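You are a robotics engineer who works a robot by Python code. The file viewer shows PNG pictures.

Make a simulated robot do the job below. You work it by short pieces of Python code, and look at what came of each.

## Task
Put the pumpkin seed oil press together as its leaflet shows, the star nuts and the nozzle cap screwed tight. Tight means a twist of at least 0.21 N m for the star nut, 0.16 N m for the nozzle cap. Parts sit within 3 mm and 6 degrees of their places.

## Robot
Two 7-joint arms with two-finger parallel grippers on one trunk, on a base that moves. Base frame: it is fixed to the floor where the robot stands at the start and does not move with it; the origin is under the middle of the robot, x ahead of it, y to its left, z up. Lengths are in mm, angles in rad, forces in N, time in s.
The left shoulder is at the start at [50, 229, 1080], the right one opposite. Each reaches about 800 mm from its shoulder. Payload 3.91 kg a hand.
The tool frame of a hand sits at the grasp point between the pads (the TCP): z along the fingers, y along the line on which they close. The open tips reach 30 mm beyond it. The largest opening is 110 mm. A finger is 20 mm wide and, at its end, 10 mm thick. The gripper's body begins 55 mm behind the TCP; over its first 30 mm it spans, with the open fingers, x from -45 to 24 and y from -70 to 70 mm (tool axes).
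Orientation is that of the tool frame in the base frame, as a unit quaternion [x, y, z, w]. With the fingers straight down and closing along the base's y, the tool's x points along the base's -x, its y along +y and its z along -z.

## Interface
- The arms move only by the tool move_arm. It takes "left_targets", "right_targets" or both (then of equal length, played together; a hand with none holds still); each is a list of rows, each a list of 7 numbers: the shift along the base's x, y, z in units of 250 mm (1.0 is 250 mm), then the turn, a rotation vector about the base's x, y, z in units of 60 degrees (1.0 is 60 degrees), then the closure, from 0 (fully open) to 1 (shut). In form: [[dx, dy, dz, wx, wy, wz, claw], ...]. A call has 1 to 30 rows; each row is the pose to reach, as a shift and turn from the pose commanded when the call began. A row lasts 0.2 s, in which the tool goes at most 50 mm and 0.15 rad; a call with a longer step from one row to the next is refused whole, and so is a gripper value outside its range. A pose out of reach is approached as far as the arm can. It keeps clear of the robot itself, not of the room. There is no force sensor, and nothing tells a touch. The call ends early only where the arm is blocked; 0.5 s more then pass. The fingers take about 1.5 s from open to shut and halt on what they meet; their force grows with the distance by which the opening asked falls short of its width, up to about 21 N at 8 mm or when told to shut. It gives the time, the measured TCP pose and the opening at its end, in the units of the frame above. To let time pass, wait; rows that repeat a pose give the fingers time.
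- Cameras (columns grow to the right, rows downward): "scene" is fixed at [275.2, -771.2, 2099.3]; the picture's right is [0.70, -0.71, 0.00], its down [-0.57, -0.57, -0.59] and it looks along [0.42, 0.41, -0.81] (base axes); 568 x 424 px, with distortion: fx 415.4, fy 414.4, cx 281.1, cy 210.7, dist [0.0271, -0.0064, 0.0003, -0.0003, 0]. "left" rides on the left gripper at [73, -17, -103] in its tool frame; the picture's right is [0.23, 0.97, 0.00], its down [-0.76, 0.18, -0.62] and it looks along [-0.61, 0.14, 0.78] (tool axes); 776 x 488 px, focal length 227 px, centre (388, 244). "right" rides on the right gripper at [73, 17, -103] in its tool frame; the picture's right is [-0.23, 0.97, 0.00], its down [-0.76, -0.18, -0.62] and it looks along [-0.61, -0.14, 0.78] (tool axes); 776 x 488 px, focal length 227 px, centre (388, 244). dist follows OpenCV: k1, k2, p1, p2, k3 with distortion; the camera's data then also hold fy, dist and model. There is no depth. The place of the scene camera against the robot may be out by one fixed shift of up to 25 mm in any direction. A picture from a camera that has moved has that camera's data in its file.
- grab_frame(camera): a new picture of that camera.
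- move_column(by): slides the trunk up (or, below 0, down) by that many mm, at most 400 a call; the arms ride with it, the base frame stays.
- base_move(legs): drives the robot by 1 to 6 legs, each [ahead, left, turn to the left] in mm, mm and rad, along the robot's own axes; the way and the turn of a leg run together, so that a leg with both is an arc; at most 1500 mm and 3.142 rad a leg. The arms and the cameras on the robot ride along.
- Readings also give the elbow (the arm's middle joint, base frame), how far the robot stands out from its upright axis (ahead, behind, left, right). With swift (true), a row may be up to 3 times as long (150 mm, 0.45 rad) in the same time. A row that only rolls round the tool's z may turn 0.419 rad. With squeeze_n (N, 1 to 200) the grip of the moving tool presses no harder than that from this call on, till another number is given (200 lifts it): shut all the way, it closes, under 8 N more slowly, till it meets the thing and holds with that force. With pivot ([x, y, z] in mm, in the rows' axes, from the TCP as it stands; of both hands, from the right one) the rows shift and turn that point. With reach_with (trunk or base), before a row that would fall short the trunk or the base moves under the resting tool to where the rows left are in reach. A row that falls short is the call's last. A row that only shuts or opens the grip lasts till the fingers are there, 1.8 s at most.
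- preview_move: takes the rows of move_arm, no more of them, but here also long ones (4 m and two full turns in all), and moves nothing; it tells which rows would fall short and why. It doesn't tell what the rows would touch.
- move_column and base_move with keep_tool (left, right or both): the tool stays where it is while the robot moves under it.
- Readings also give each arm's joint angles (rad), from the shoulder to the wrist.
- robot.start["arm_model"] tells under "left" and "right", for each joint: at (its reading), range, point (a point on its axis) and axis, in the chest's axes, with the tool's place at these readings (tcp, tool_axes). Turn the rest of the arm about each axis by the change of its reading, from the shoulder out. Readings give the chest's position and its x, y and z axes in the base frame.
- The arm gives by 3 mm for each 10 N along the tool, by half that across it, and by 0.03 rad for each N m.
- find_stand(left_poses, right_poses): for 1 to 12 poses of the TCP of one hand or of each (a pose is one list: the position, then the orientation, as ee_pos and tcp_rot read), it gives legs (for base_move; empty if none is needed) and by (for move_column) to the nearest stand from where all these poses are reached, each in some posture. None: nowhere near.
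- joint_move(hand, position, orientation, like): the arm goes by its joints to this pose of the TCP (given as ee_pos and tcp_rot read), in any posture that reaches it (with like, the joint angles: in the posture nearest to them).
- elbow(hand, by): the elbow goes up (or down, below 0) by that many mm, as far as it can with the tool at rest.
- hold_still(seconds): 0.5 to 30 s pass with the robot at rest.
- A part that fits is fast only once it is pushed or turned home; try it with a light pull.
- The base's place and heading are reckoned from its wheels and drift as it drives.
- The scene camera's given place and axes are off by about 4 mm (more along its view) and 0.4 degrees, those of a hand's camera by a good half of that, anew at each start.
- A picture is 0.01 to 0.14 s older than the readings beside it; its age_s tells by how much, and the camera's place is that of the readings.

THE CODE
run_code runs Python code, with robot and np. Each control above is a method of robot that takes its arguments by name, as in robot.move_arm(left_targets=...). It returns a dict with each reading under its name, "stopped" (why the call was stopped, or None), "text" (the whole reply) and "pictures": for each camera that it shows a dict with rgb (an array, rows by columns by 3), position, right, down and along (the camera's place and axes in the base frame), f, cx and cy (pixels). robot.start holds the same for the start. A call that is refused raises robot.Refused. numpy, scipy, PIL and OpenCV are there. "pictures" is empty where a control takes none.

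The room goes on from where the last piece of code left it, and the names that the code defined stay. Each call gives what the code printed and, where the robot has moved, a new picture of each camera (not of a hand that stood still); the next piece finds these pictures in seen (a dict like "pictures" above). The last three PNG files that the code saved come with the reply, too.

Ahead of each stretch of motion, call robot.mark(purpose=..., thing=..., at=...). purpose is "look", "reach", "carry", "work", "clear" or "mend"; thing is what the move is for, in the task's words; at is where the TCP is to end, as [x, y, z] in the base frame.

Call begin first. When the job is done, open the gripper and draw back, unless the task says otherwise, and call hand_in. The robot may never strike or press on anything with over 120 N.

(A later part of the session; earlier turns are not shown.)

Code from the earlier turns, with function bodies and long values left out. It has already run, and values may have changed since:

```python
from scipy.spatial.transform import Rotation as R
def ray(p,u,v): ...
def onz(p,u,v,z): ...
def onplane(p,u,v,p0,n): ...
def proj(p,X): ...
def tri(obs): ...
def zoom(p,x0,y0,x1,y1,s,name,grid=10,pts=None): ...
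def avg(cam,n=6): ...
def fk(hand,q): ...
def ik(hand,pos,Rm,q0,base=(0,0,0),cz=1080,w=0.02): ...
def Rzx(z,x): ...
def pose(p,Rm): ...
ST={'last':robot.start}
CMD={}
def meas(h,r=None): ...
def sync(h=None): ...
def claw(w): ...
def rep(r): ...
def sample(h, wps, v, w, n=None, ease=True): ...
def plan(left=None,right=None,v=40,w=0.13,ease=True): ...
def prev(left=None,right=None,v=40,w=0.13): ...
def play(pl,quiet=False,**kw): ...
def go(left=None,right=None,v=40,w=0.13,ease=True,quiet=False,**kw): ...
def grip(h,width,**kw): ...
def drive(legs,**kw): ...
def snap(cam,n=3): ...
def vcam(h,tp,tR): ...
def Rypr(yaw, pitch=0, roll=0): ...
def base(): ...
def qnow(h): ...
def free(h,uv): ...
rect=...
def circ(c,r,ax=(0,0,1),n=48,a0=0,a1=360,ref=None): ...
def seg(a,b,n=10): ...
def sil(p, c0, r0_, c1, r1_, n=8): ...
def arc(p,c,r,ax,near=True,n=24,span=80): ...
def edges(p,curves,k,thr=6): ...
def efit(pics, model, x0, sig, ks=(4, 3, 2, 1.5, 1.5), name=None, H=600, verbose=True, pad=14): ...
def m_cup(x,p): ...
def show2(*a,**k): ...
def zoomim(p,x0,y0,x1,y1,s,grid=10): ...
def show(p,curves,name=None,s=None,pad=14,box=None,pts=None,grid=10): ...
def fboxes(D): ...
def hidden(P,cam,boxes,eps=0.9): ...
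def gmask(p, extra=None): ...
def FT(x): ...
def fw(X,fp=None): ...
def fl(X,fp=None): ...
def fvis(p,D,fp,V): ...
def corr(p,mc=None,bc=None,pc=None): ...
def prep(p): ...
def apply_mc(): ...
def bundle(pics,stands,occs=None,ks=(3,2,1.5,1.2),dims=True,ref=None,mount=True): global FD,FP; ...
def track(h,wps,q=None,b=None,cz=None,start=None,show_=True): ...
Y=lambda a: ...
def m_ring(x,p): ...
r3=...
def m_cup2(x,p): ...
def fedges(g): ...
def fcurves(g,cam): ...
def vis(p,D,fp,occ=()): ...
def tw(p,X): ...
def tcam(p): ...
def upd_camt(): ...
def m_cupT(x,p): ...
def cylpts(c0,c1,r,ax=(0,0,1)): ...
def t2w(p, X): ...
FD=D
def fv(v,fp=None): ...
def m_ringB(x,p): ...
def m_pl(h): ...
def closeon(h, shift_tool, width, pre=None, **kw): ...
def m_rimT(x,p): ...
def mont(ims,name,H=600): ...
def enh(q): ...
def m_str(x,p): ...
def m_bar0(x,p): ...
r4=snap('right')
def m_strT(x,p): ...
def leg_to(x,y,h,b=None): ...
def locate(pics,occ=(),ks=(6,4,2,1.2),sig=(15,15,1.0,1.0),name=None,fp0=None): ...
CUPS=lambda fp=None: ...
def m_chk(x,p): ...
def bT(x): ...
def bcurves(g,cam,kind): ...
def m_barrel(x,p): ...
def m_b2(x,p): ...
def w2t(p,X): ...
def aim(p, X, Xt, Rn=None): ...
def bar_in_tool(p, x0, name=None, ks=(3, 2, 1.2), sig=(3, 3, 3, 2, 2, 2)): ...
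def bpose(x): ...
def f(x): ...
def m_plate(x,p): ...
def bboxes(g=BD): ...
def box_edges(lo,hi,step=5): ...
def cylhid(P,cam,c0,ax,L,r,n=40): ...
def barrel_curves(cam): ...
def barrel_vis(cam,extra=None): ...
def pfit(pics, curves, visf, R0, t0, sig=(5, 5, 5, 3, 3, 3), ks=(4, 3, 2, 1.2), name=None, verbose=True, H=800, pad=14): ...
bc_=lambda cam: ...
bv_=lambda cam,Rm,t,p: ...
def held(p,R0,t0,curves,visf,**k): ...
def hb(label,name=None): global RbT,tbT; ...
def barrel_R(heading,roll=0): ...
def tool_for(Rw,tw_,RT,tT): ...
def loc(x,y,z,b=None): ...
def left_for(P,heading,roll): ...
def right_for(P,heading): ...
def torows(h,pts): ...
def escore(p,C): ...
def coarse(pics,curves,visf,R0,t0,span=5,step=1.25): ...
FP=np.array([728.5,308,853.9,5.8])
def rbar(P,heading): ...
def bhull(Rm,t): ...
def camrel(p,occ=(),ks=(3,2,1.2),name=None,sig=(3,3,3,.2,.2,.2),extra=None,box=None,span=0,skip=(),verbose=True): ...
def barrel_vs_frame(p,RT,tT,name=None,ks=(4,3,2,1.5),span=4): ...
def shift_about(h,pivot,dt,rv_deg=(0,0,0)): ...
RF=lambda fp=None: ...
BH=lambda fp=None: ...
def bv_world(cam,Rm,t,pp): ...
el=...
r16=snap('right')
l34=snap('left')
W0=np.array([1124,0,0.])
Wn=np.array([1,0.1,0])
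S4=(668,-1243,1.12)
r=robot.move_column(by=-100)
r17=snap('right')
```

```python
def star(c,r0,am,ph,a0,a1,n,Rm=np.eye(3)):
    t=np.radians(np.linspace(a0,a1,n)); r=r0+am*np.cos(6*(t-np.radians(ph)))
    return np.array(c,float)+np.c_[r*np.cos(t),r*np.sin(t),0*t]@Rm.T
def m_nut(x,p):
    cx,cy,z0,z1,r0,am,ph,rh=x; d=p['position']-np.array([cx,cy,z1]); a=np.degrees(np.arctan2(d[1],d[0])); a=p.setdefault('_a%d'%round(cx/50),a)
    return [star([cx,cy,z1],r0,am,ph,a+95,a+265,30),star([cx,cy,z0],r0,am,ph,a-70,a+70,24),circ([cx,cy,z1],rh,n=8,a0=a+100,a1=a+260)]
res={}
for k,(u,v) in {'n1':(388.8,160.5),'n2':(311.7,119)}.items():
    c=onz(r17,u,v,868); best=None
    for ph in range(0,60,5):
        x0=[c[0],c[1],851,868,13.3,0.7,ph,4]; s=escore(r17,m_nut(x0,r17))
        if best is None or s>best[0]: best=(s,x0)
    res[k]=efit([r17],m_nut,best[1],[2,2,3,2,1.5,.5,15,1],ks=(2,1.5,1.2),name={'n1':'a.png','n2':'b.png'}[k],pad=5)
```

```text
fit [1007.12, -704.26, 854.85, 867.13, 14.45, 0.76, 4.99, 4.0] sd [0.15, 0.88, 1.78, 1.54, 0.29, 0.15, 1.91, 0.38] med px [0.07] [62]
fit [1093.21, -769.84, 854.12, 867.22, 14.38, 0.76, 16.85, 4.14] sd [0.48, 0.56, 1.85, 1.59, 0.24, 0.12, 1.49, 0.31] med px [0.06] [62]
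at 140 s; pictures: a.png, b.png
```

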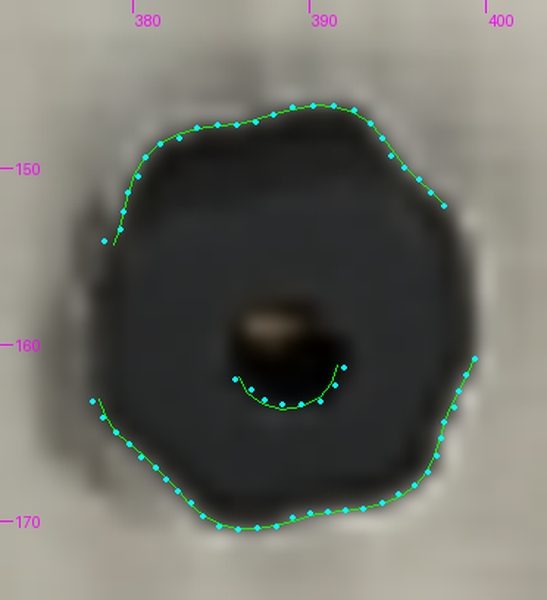

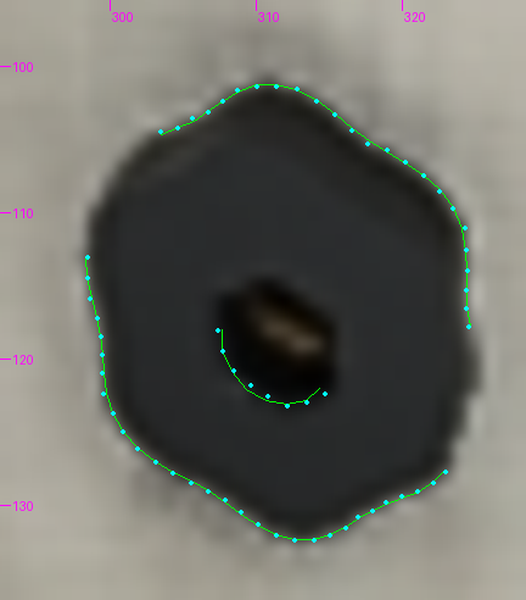

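```python
Rn=Rypr(94,11); zn=Rn[:,2]
N1=np.array([1007.1,-705,861.]); G=N1-zn*23
robot.mark(purpose='reach',thing='star nut',at=list(G))
RB=[(G-zn*100,Rn),(G-zn*28,Rn,claw(52),25)]
track('right',RB); r=prev(right=RB)
if 'short' not in r['text']:
    go(right=RB); r18=snap('right'); apply_mc()
    def m_nut2(x,p): return m_nut(np.r_[x[:2]+(x[8:10] if p['id']==r18['id'] else 0),x[2:8]],p)
    c=onz(r18,*proj(r18,[1007.1,-705,868]),868)
    zoom(r18,345,130,435,220,10,'b.png')
    xn=efit([r17,r18],m_nut2,np.r_[res['n1'],0,0],[2,2,3,3,1,.5,5,1,1,1],ks=(4,3,2,1.2),name='a.png',pad=5)
```

```text
right [1008.7 -728.4  981.7] [1.53, 0.23, -1.46, 0.97, 1.44, -1.45, 0.2] err 0.0 elbow [ 1072.4 -1058.5  1150.5]
right [1007.8 -714.7  911.1] [1.43, 0.15, -1.49, 0.82, 1.4, -1.32, 0.14] err 0.0 elbow [ 1051.8 -1048.1  1117.2]
8 rows: every row is in reach
t 142.2 stopped None base [662.9, -1251.8, 1.106] chest z 1164.0
  left [ 698.2 -776.  1071.5] err [ 0.8  0.9 -0.1] 0.1deg w 108.4 elbow [403.3, -804.0, 1206.7] q [1.752, 0.764, -1.489, 1.82, -1.388, 1.74, -0.497]
  right [1009.  -713.9  910.1] err [ 1.2  0.8 -1. ] 0.2deg w 51.9 elbow [1051.7, -1045.5, 1116.2] q [1.41, 0.162, -1.47, 0.827, 1.379, -1.33, 0.131]
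fit [1007.07, -707.09, 859.6, 872.44, 14.27, 0.81, 5.05, 3.71, 0.67, 1.73] sd [0.15, 0.74, 1.42, 1.19, 0.17, 0.07, 0.88, 0.21, 0.18, 0.27] med px [0.18, 0.13] [62, 62]
at 142 s; pictures: scene, right, b.png, a.png
```

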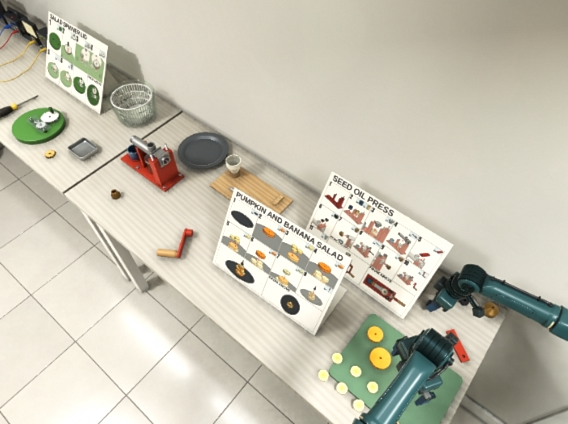

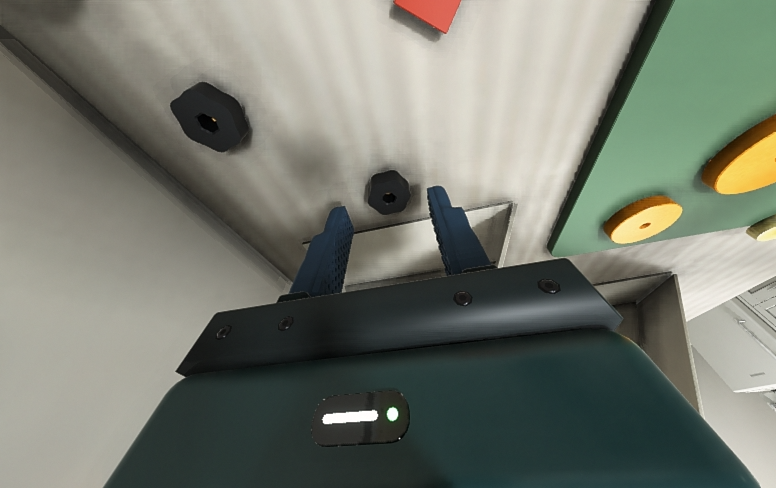

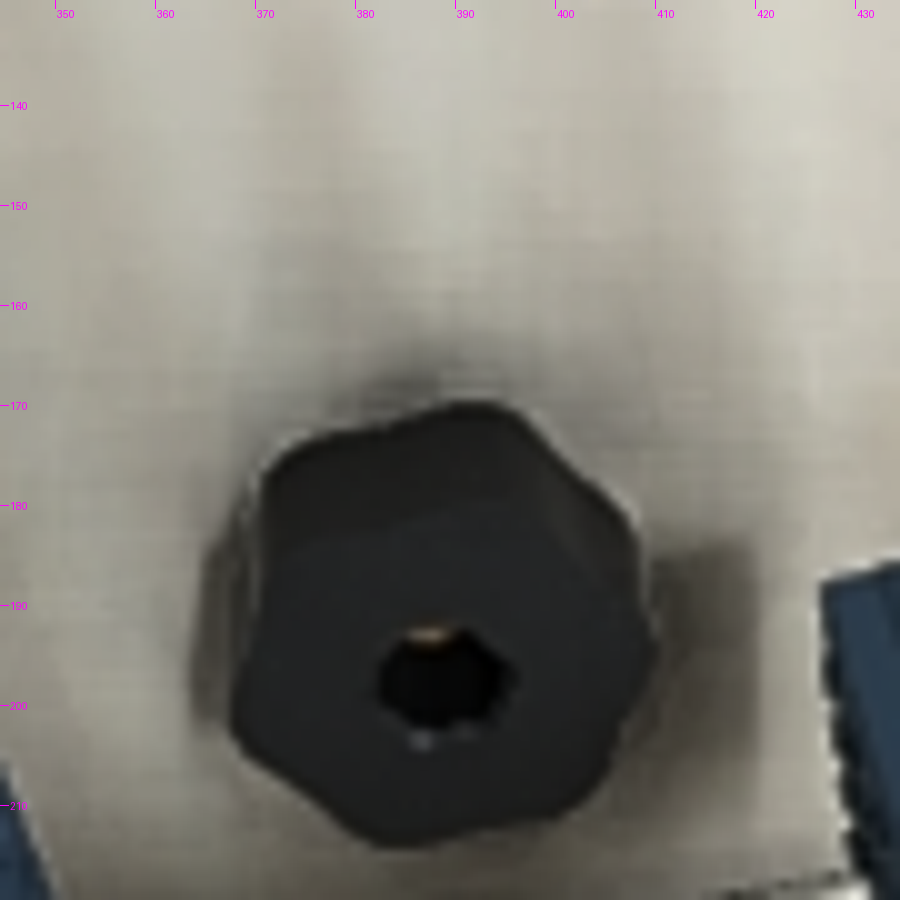

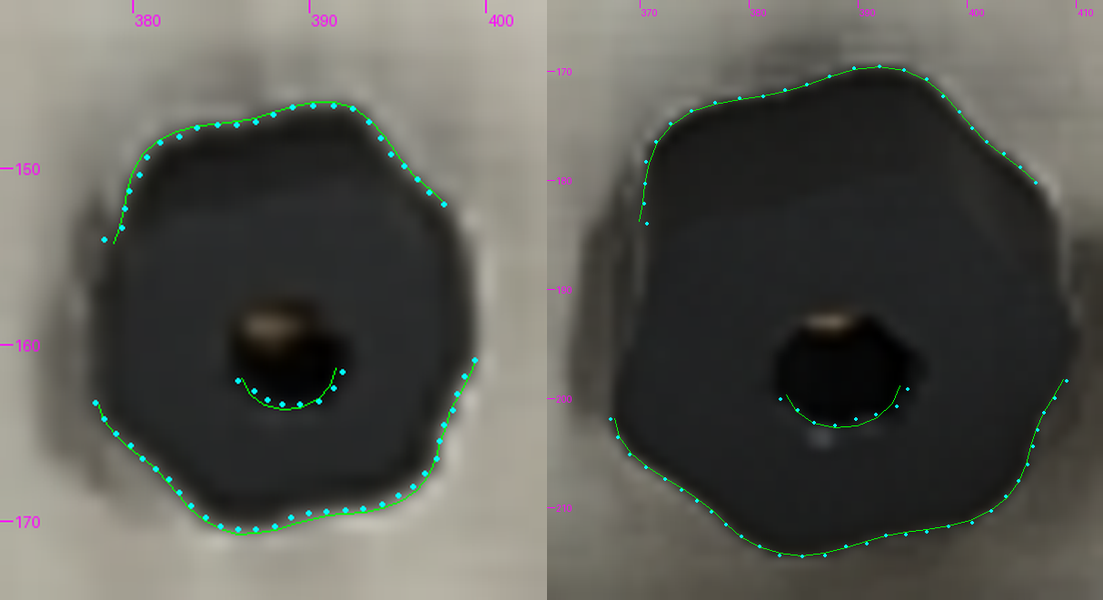

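```python
Nc=np.array([xn[0]+xn[8],xn[1]+xn[9],865.5]); tp=aim(r18,Nc,[0,-1.1,21]); print(tp)
go(right=[(tp,None,claw(44))],v=15,quiet=True)
r19=snap('right'); 
grip('right',0)
r20=snap('right'); apply_mc()
mont([zoomim(p,345,160,435,250,8) for p in (r19,r20)],'a.png')
```

```text
[1006.7 -712.9  885.4]
t 144.1 stopped None base [662.9, -1251.8, 1.106] chest z 1164.0
  left [ 698.2 -776.  1071.5] err [ 0.8  0.9 -0.1] 0.1deg w 108.4 elbow [403.3, -804.0, 1206.7] q [1.752, 0.764, -1.489, 1.82, -1.388, 1.74, -0.497]
  right [1007.5 -712.3  885.7] err [0.8 0.6 0.3] 0.2deg w 27.8 elbow [1047.0, -1044.7, 1101.0] q [1.368, 0.14, -1.473, 0.785, 1.36, -1.29, 0.113]
at 144 s; pictures: scene, right, a.png
```

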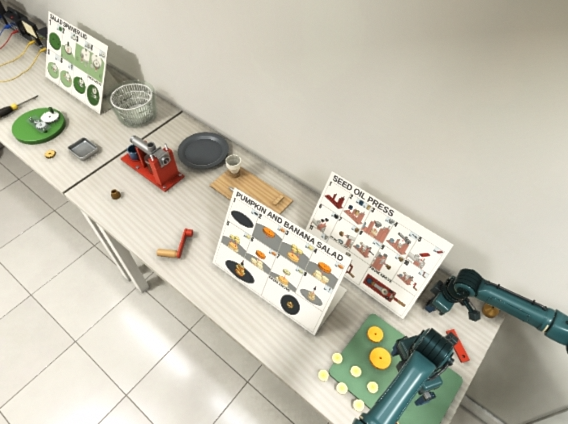

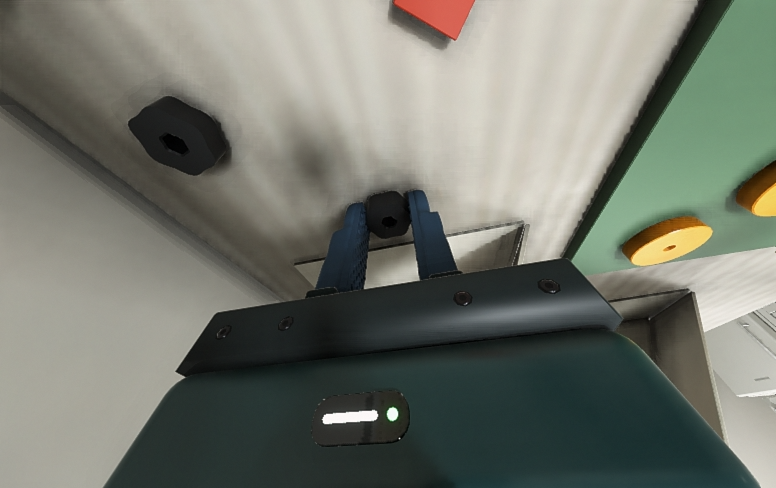

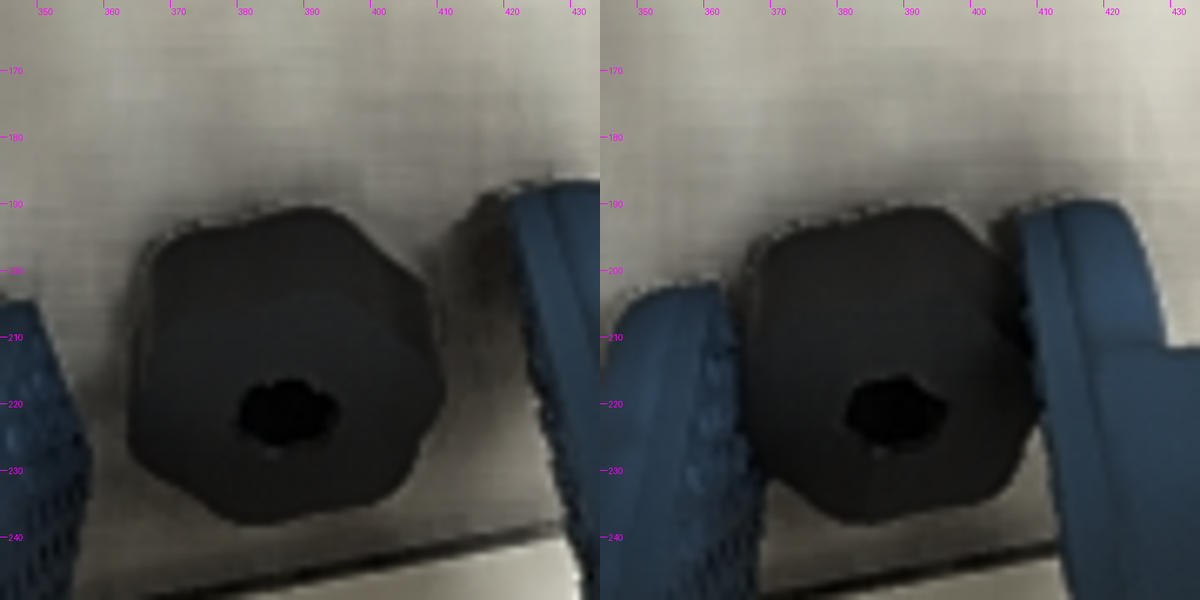

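```python
p0=CMD['right'][0].copy()
robot.mark(purpose='carry',thing='star nut',at=[995,-700,1215])
RB=[(p0-zn*60,None,None,25),([1003,-745,1100],Rypr(92,25)),([995,-705,1215],Rypr(88,45))]
track('right',[(a[0],a[1] if a[1] is not None else Rn) for a in RB]); r=prev(right=RB)
if 'short' not in r['text']:
    go(right=RB); r21=snap('right'); apply_mc()
    Bc=np.array([953.5,-832,854]); Rl=Y(148.3)
    LB=[([860,-830,965],Y(150)),(Bc+[0,0,75],Rl,0)]
    track('left',LB); r=prev(left=LB)
    if 'short' not in r['text'] and ST['last']['right_width']>25:
        robot.mark(purpose='reach',thing='clamp bar',at=list(Bc+[0,0,27]))
        go(left=LB); l36=snap('left'); apply_mc()
```

```text
right [1007.5 -724.3  944.3] [1.45, 0.2, -1.45, 0.93, 1.38, -1.39, 0.19] err 0.0 elbow [ 1066.  -1055.9  1130.6]
right [1003. -745. 1100.] [1.64, 0.4, -1.33, 1.3, 1.39, -1.45, 0.4] err 0.0 elbow [ 1112.1 -1094.1  1189.4]
right [ 995. -705. 1215.] [1.76, 0.36, -1.25, 1.27, 1.26, -1.29, 0.49] err 0.0 elbow [ 1100.9 -1090.4  1226.4]
12 rows: every row is in reach
t 147.0 stopped None base [662.9, -1251.8, 1.106] chest z 1161.5
  left [ 698.3 -775.9 1071.5] err [ 0.9  1.  -0.1] 0.1deg w 108.4 elbow [401.5, -804.2, 1204.5] q [1.74, 0.763, -1.47, 1.82, -1.393, 1.752, -0.496]
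  right [ 993.9 -703.1 1214.1] err [-1.1  1.9 -0.9] 0.3deg w 27.8 elbow [1100.1, -1089.6, 1227.5] q [1.775, 0.367, -1.271, 1.276, 1.274, -1.286, 0.501]
left [ 860. -830.  965.] [1.57, 0.27, -1.59, 1.53, -1.57, 1.55, -0.37] err 0.0 elbow [ 560.4 -804.2 1160.5]
left [ 953.5 -832.   929. ] [1.51, -0.06, -1.62, 1.05, -1.6, 1.5, -0.54] err 0.0 elbow [ 653.9 -847.5 1140.7]
10 rows: every row is in reach
t 149.3 stopped None base [662.9, -1251.8, 1.106] chest z 1160.0
  left [ 955.3 -831.4  930.1] err [1.8 0.6 1.1] 0.3deg w 108.4 elbow [655.3, -846.0, 1143.2] q [1.518, -0.086, -1.632, 1.031, -1.585, 1.499, -0.546]
  right [ 994.2 -703.3 1213.7] err [-0.8  1.7 -1.3] 0.3deg w 27.8 elbow [1101.6, -1090.8, 1227.2] q [1.789, 0.368, -1.288, 1.272, 1.288, -1.279, 0.499]
at 149 s; pictures: scene, right, left
```

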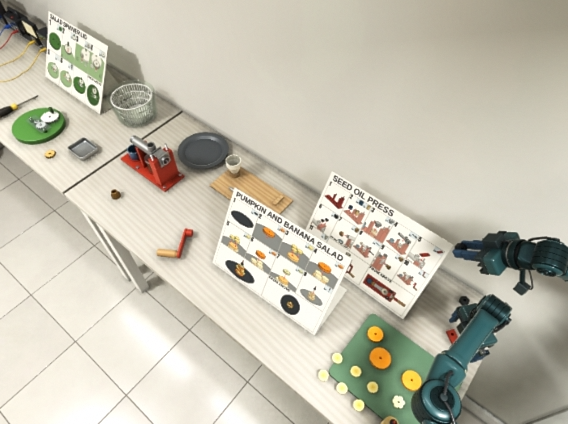

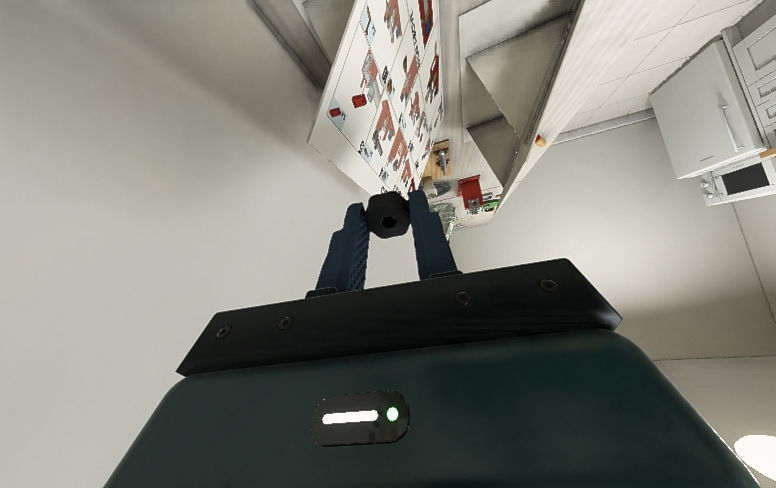

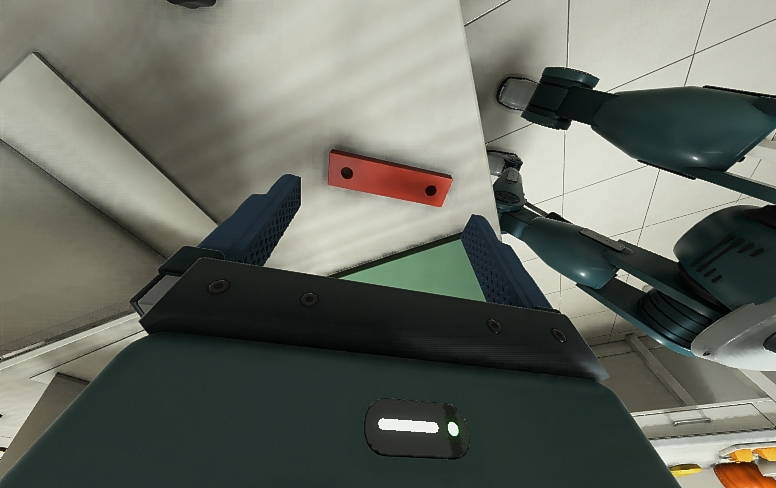

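```python
def m_clamp(x,p):
    cx,cy,z1,ang,hl,hw,th,hs,hr=x; Rm=R.from_euler('z',ang,degrees=True).as_matrix(); t=np.array([cx,cy,z1]); cam=(p['position']-t)@Rm; C=[]
    for c,n1,n2 in box_edges((-hl,-hw,-th),(hl,hw,0),4) if False else []: pass
    for s in (-1,1):
        C.append(seg([-hl+3,s*hw,-th if cam[1]*s>hw+3 else 0],[hl-3,s*hw,-th if cam[1]*s>hw+3 else 0],16))
        C.append(seg([s*hl,-hw+3,-th if cam[0]*s>hl+3 else 0],[s*hl,hw-3,-th if cam[0]*s>hl+3 else 0],6))
        C.append(circ([s*hs,0,0],hr,n=14))
    return [c@Rm.T+t for c in C]
h1=onz(l36,347,173,858);h2=onz(l36,431.3,190.5,858); print(h1,h2,np.linalg.norm(h1-h2))
c=(h1+h2)/2; ang=np.degrees(np.arctan2(*(h1-h2)[[1,0]]))
xc=efit([l36],m_clamp,[c[0],c[1],858,ang,46,13,8,34,4.7],[2,2,3,2,3,2,2,.05,1],ks=(4,3,2,1.2),name='a.png')
zoom(r21,300,0,460,200,6,'b.png')
```

```text
[ 969.8 -804.5  858. ] [ 934.3 -864.1  858. ] 69.30597495505683
fit [953.33, -834.03, 860.06, 59.24, 48.13, 12.86, 8.79, 34.0, 4.69] sd [0.26, 0.12, 0.6, 0.13, 0.21, 0.16, 0.8, 0.05, 0.08] med px [0.14] [72]
at 149 s; pictures: a.png, b.png
```

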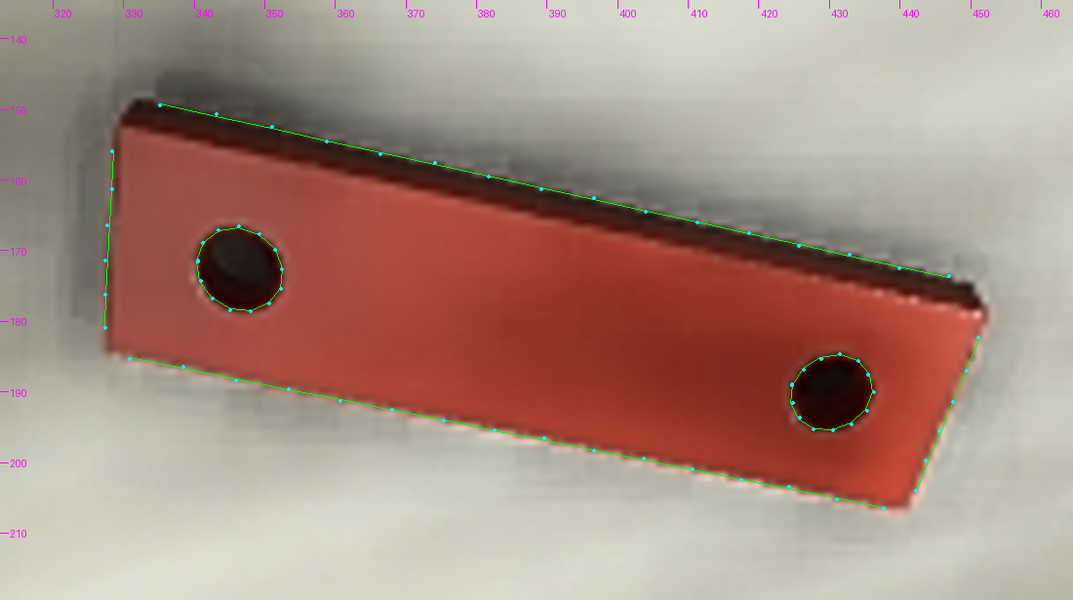

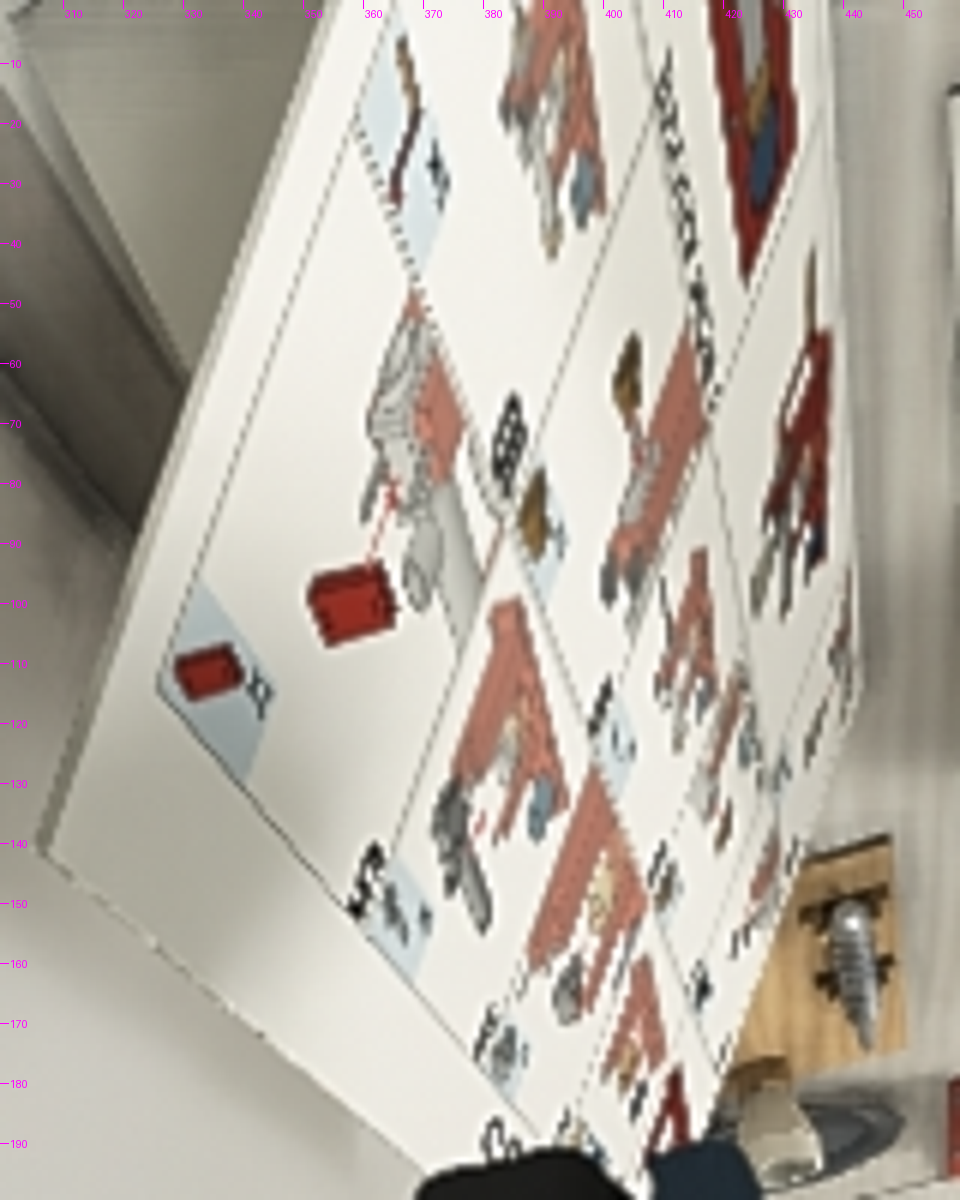

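```python
Rl=Y(149.2); tp=aim(l36,xc[:3],[0,0.75,21.5],Rl); print(tp)
go(left=[(tp+[0,0,15],Rl,0),(tp,Rl,0,8)],v=18,quiet=True)
l37=snap('left'); print(meas('left')[0])
grip('left',0)
CL=dict(hl=48.1,hw=12.9,th=9.5,hs=34,hr=4.7)
def clamp_curves(cam):
    g=CL; C=[]
    for s in (-1,1):
        z=-g['th'] if cam[1]*s>g['hw']+3 else 0; C.append(seg([-g['hl']+3,s*g['hw'],z],[g['hl']-3,s*g['hw'],z],20))
        C.append(circ([s*g['hs'],0,0],g['hr'],n=18))
    return C
allvis=lambda curves:(lambda cam,Rm,t,p:[np.ones(len(c),bool) for c in curves(cam)])
RcT=np.array([[0,1,0],[1,0,0],[0,0,-1.]]).T; tcT=np.array([0,0.75,21.5])
if 92<ST['last']['left_width']<99:
    robot.mark(purpose='carry',thing='clamp bar',at=list(fw([0,0,180])))
    p0=CMD['left'][0].copy()
    LB=[(p0+[0,0,30],None,None,15),([860,-850,985],Y(150)),(loc(440,170,1180),Rypr(90+np.degrees(base()[2])))]
    r=prev(left=LB)
    if 'short' not in r['text']:
        go(left=LB); l38=snap('left'); apply_mc()
        RcT,tcT=held(l38,RcT,tcT,clamp_curves,allvis(clamp_curves),name='a.png'); print(tcT)
```

```text
[ 954.6 -834.3  881.9]
[ 954.7 -832.6  880. ]
t 151.8 stopped None base [662.9, -1251.8, 1.106] chest z 1160.0
  left [ 955.1 -833.7  881.1] err [ 0.5  0.6 -0.8] 0.3deg w 95.8 elbow [658.0, -852.1, 1115.3] q [1.44, -0.098, -1.679, 1.002, -1.63, 1.422, -0.539]
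  right [ 994.3 -703.3 1213.6] err [-0.7  1.7 -1.4] 0.3deg w 27.8 elbow [1101.6, -1090.8, 1227.2] q [1.789, 0.368, -1.288, 1.272, 1.29, -1.279, 0.499]
14 rows: every row is in reach
t 155.0 stopped None base [662.9, -1251.8, 1.106] chest z 1161.8
  left [ 707.6 -780.9 1181.6] err [-0.6  1.4  1.6] 0.3deg w 95.8 elbow [421.1, -823.5, 1282.0] q [2.061, 0.663, -1.566, 1.634, -1.15, 1.84, -0.546]
  right [ 993.7 -704.  1214.6] err [-1.3  1.  -0.4] 0.3deg w 27.8 elbow [1102.7, -1091.8, 1232.1] q [1.787, 0.372, -1.288, 1.276, 1.288, -1.279, 0.501]
pfit d [-0.24, 0.63, 0.71, 1.1, -1.1, 0.96] sd [0.2, 0.22, 0.39, 1.02, 0.98, 0.59] med 0.22 n 69
[ 0.6  0.5 20.8]
at 155 s; pictures: scene, left, a.png
```

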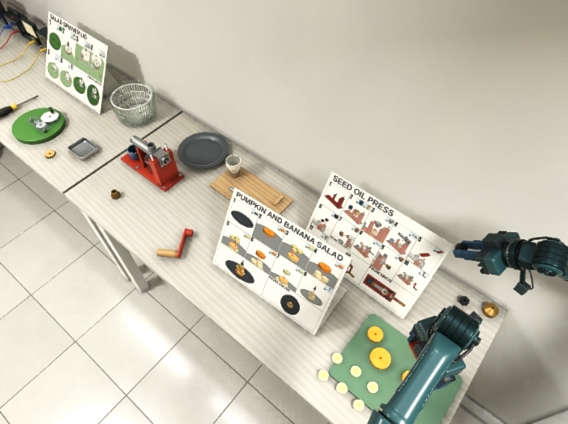

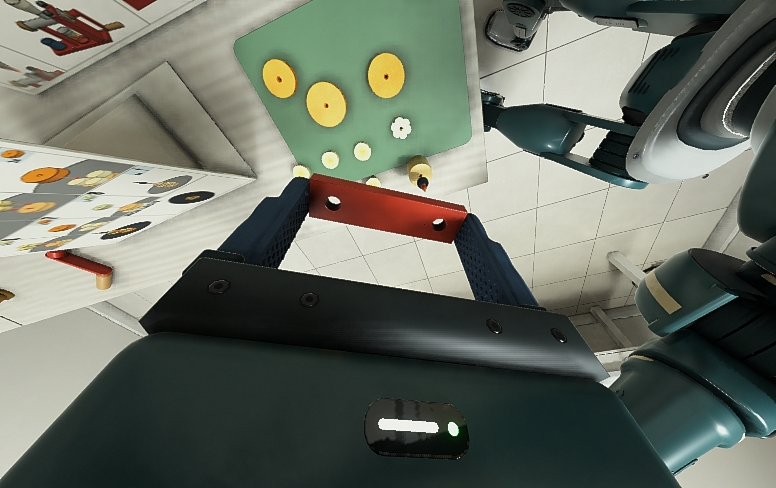

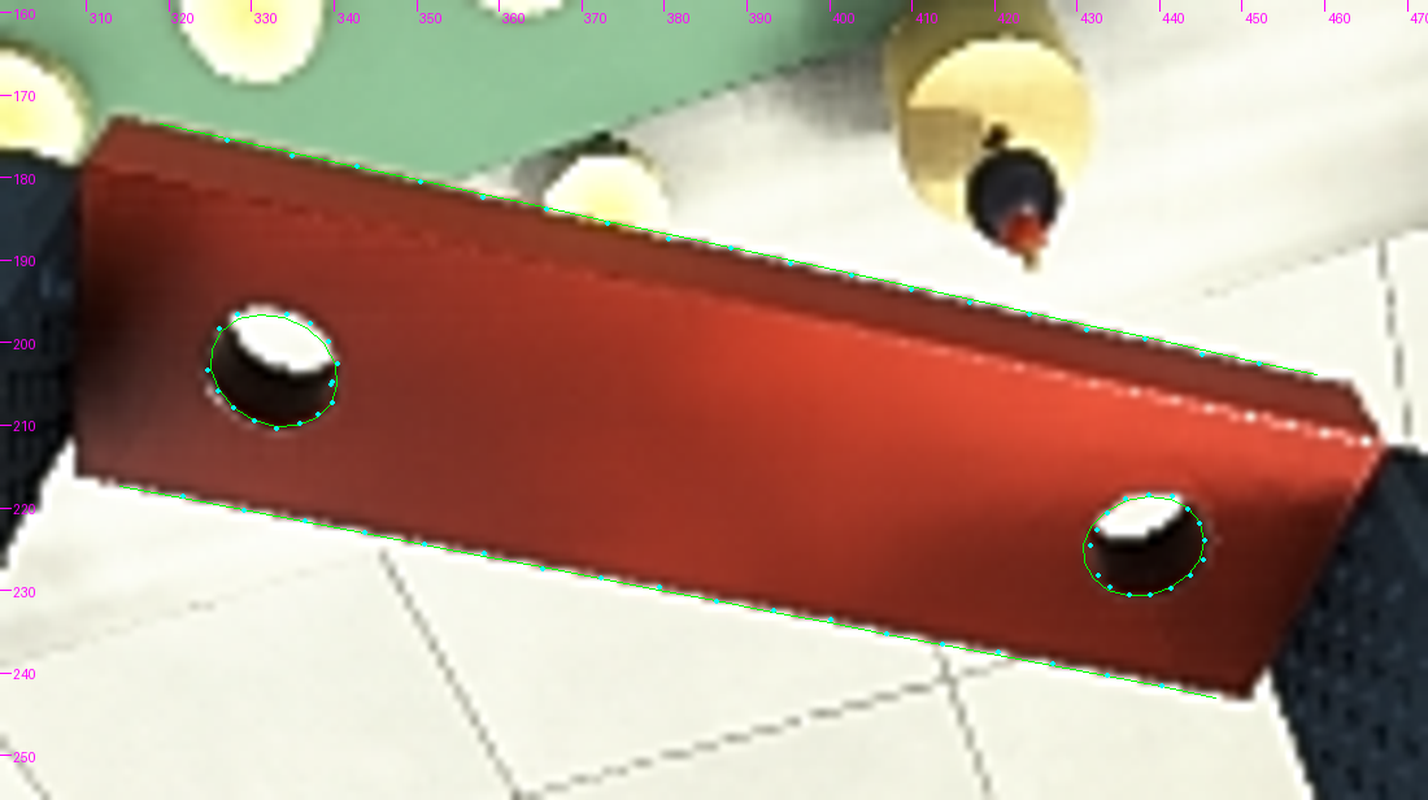

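```python
A_=(240,-1150,0.45); S5=(185,235,0.15)
legs=[leg_to(*A_),leg_to(*S5,b=A_)]; print(legs)
robot.mark(purpose='carry',thing='clamp bar and star nut',at=list(fw([0,0,180])))
drive(legs)
l39=snap('left'); r22=snap('right'); apply_mc()
```

```text
[[-233.963215256775, 376.0354110672795, -0.6560000000000001], [358.0933193745644, 1344.430594756628, -0.30000000000000004]]
t 170.2 stopped None base [181.3, 220.8, 0.166] chest z 1161.1
  left [ 586.2  462.9 1179.9] err [0. 0. 0.] 0.0deg w 95.8 elbow [386.3, 667.2, 1280.2] q [2.061, 0.663, -1.566, 1.635, -1.152, 1.84, -0.545]
  right [ 817.3  278.3 1214.8] err [0. 0. 0.] 0.0deg w 27.8 elbow [567.7, -36.9, 1229.3] q [1.787, 0.372, -1.288, 1.276, 1.288, -1.278, 0.501]
at 170 s; pictures: scene, right, left
```

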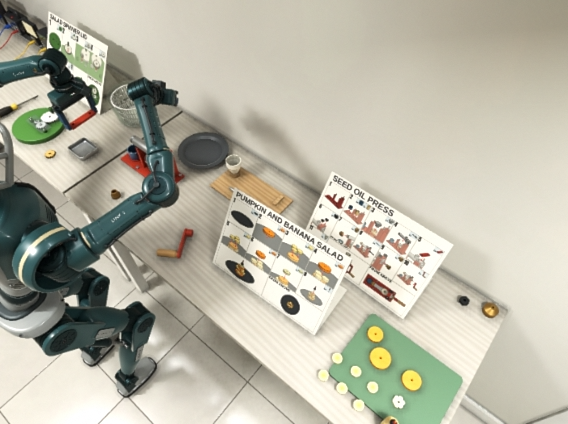

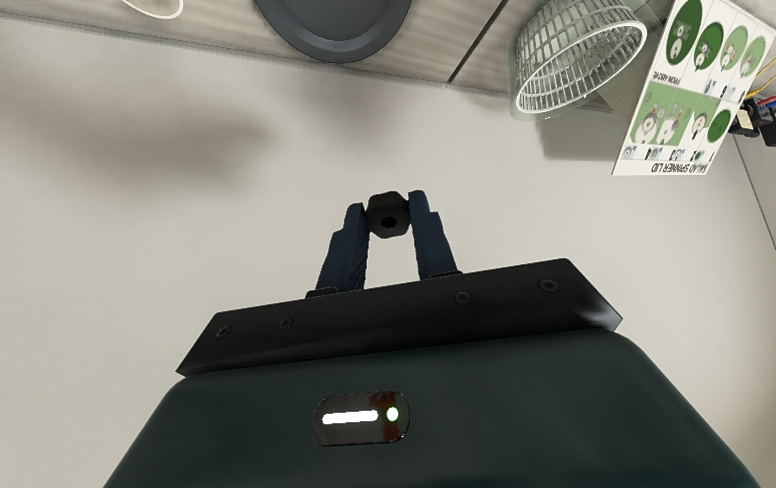

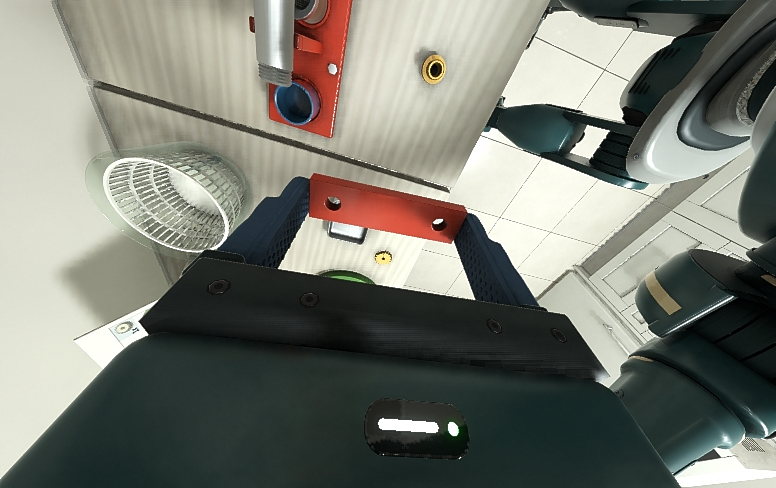

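```python
BOCC=[((-20,-18,107.5),(20,18,147.5)),((-24,17.7,103.5),(24,22.5,151.5)),((-24,-22.5,103.5),(24,-17.7,151.5)),((-15,22,112),(15,153,143)),((-12,30,130),(12,54,165.5)),((-15,-31,112),(15,-22,143)),((-22,47,8),(22,92,78)),((-25,161,8),(25,211,52))]
def coarse_fp(pics,span=24,step=2.0,yaws=(-1,0,1),occ=()):
    best=(-1,None)
    for dy in yaws:
        fp=FP+[0,0,0,dy]; Cs=[fvis(p,FD,fp,vis(p,FD,fp,occ)) for p in pics]
        for a in np.arange(-span,span+.1,step):
            for b in np.arange(-span,span+.1,step):
                s=sum(escore(p,[c+[a,b,0] for c in C]) for p,C in zip(pics,Cs))
                if s>best[0]: best=(s,fp+[a,b,0,0])
    return best[1]
gmask(l39); fp=coarse_fp([l39],occ=BOCC,yaws=(0,)); print(fp)
FP=locate([l39],occ=BOCC,fp0=fp,ks=(3,2,1.2),name='a.png',sig=(10,10,0.5,0.5))
def clamp_pose(P,yaw):   # bar top centre at P, its length along the frame's a axis
    Rw=R.from_euler('z',yaw,degrees=True).as_matrix(); return tool_for(Rw,np.array(P,float),RcT,tcT)
tpb,Rtb=clamp_pose(fw([0,0,205]),FP[3]+180); print(tpb,np.round(Rtb.T,2).tolist())
LB=[(tpb+[-40,50,50],Rtb),(tpb,Rtb,None,25)]
RB=[([760,130,1150],Rypr(75,30)),(fw([-15,-200,215]),Rypr(96,32))]
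track('left',LB); track('right',RB); r=prev(left=LB,right=RB)
```

```text
[738.5 302.  853.9   5.8]
FP [736.64, 301.06, 853.82, 5.54] med 0.19 n 40
[ 736.7  301.3 1079.6] [[0.08, -1.0, -0.02], [-1.0, -0.08, -0.02], [0.02, 0.02, -1.0]]
left [ 696.7  351.3 1129.6] [1.93, 0.2, -1.63, 1.13, -1.28, 1.73, -0.71] err 0.0 elbow [ 471.   543.  1267.6]
left [ 736.7  301.3 1079.6] [1.83, -0.03, -1.68, 0.84, -1.33, 1.66, -0.79] err 0.0 elbow [ 493.1  475.4 1237.8]
right [ 760.  130. 1150.] [1.62, 0.73, -1.14, 1.4, 1.76, -1.56, -0.42] err 0.0 elbow [ 539.4 -147.3 1182. ]
right [ 741.   100.5 1068.8] [1.43, 0.83, -1.12, 1.42, 1.87, -1.55, -0.89] err 0.0 elbow [ 523.5 -172.6 1137.8]
11 rows: every row is in reach
at 170 s; pictures: scene, a.png
```

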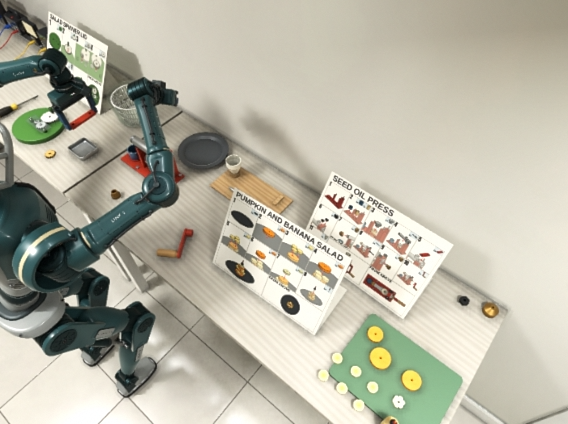

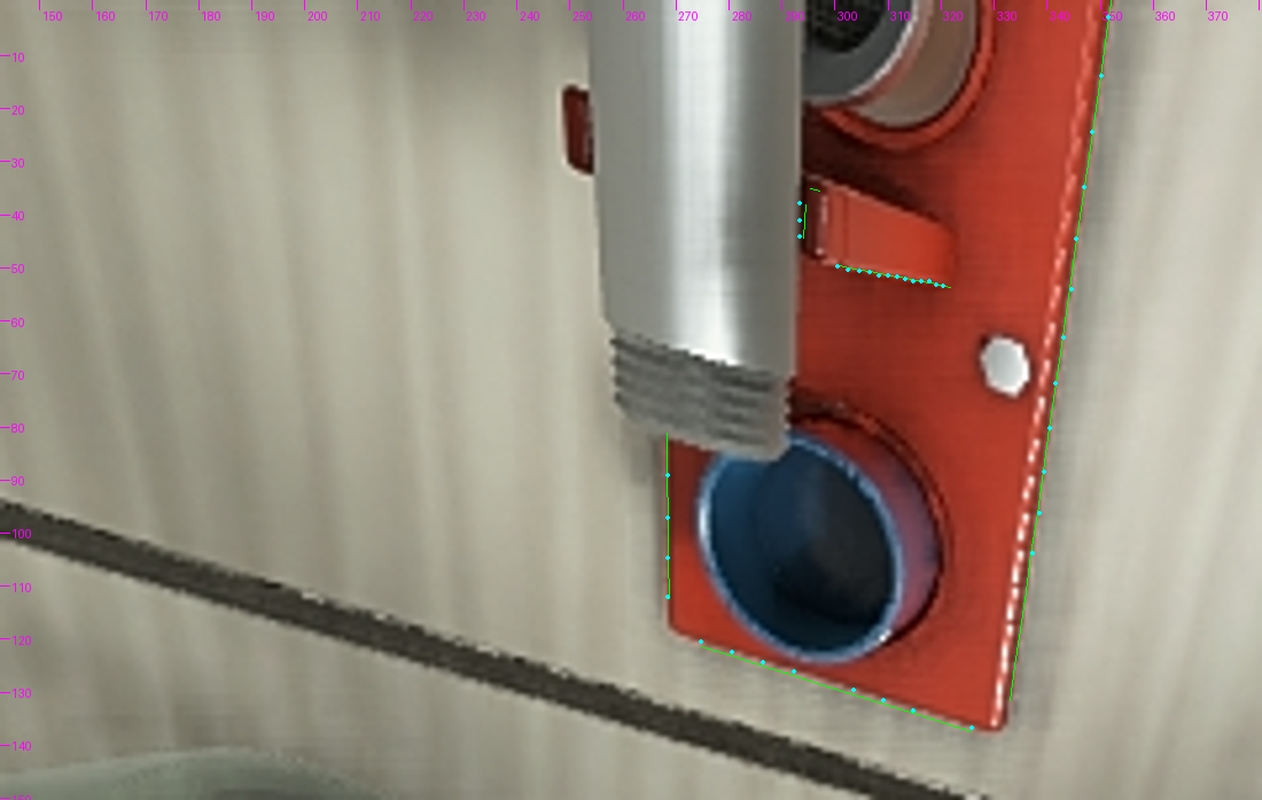

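```python
RcT0=np.array([[0,1,0],[1,0,0],[0,0,-1.]]).T
RcT,tcT=held(l39,RcT0,np.array([0.6,0.5,20.8]),clamp_curves,allvis(clamp_curves),sig=(2,2,2,.3,.3,1)); print(tcT)
tpb,Rtb=clamp_pose(fw([0,0,203]),FP[3]+180)
LB=[(tpb+[-40,50,50],Rtb),(tpb,Rtb,None,25)]
go(left=LB,right=RB,v=35)
l40=snap('left'); r23=snap('right'); apply_mc()
```

```text
pfit d [0.31, 0.43, 0.54, 0.03, -0.08, 0.48] sd [0.11, 0.2, 0.32, 0.29, 0.28, 0.21] med 0.25 n 72
[ 1.   0.8 20.3]
t 173.0 stopped None base [181.2, 220.7, 0.166] chest z 1163.4
  left [ 739.1  301.6 1077. ] err [ 1.8 -0.5 -0.1] 0.4deg w 95.8 elbow [493.8, 473.5, 1235.3] q [1.806, -0.052, -1.653, 0.796, -1.339, 1.667, -0.798]
  right [ 741.2  101.3 1068.4] err [ 0.2  0.8 -0.4] 0.2deg w 27.8 elbow [521.5, -168.3, 1139.5] q [1.414, 0.836, -1.11, 1.431, 1.859, -1.552, -0.89]
at 173 s; pictures: scene, right, left
```

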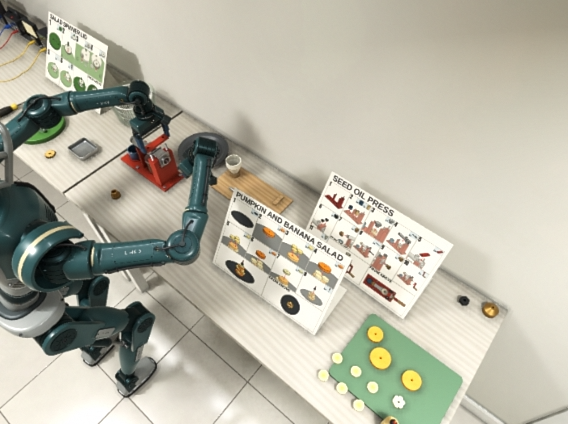

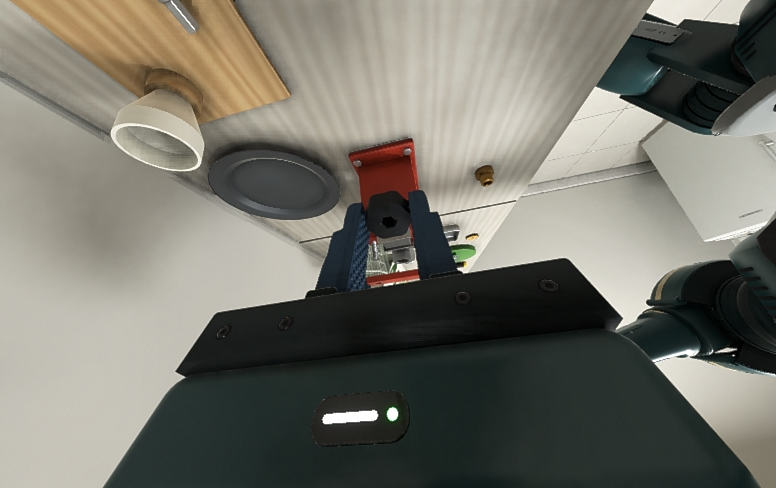

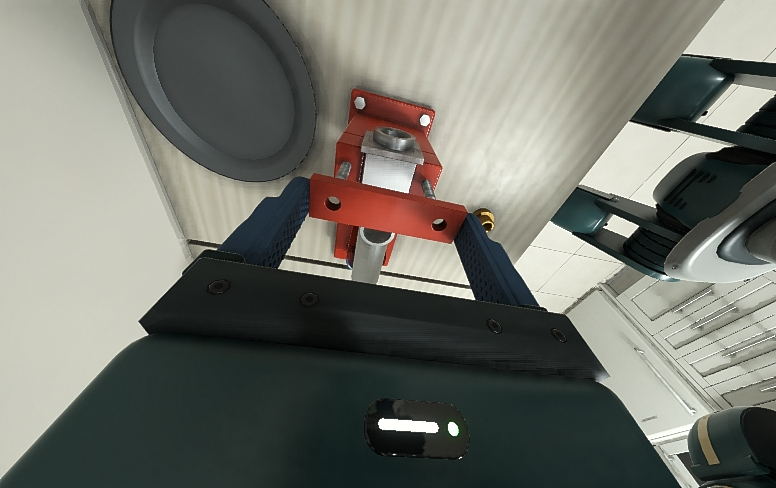

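```python
def clamp_vs_frame(p,name=None,span=3):
    global RcT,tcT
    gmask(p); RcT,tcT=held(p,RcT0,tcT,clamp_curves,allvis(clamp_curves),sig=(2,2,2,.3,.3,1),ks=(2,1.2))
    hull=t2w(p,np.array([[a*49,b*13,h] for a in(-1,1) for b in(-1,1) for h in (0,-10)])@RcT.T+tcT)
    gmask(p,[hull]); q=camrel(p,occ=BOCC,span=span,ks=(3,2,1.2))
    H=[fl(t2w(q,tcT+RcT@[s*34,0,-9.5])) for s in (1,-1)]; print('holes (bottom)',np.round(H,2).tolist())
    if name:
        V=vis(q,FD,FP,BOCC); show(q,fvis(q,FD,FP,V)+[t2w(q,c@RcT.T+tcT) for c in clamp_curves((tcam(p)['position']-tcT)@RcT)],name,box=(300,80,480,270))
    return np.array(H),q
H,q=clamp_vs_frame(l40,'a.png')
zoom(r23,355,225,430,295,12,'b.png')
```

```text
pfit d [-0.02, 0.21, 0.28, 0.0, -0.07, 0.43] sd [0.1, 0.19, 0.3, 0.29, 0.29, 0.21] med 0.25 n 72
camrel shift [-1.8 -0.5 -0.5] rot [-0.07, 0.08, 0.07] sd [0.39, 0.68, 0.44] med 0.14 n 99
holes (bottom) [[-35.23, 0.26, 193.07], [32.77, 0.28, 192.98]]
at 173 s; pictures: a.png, b.png
```

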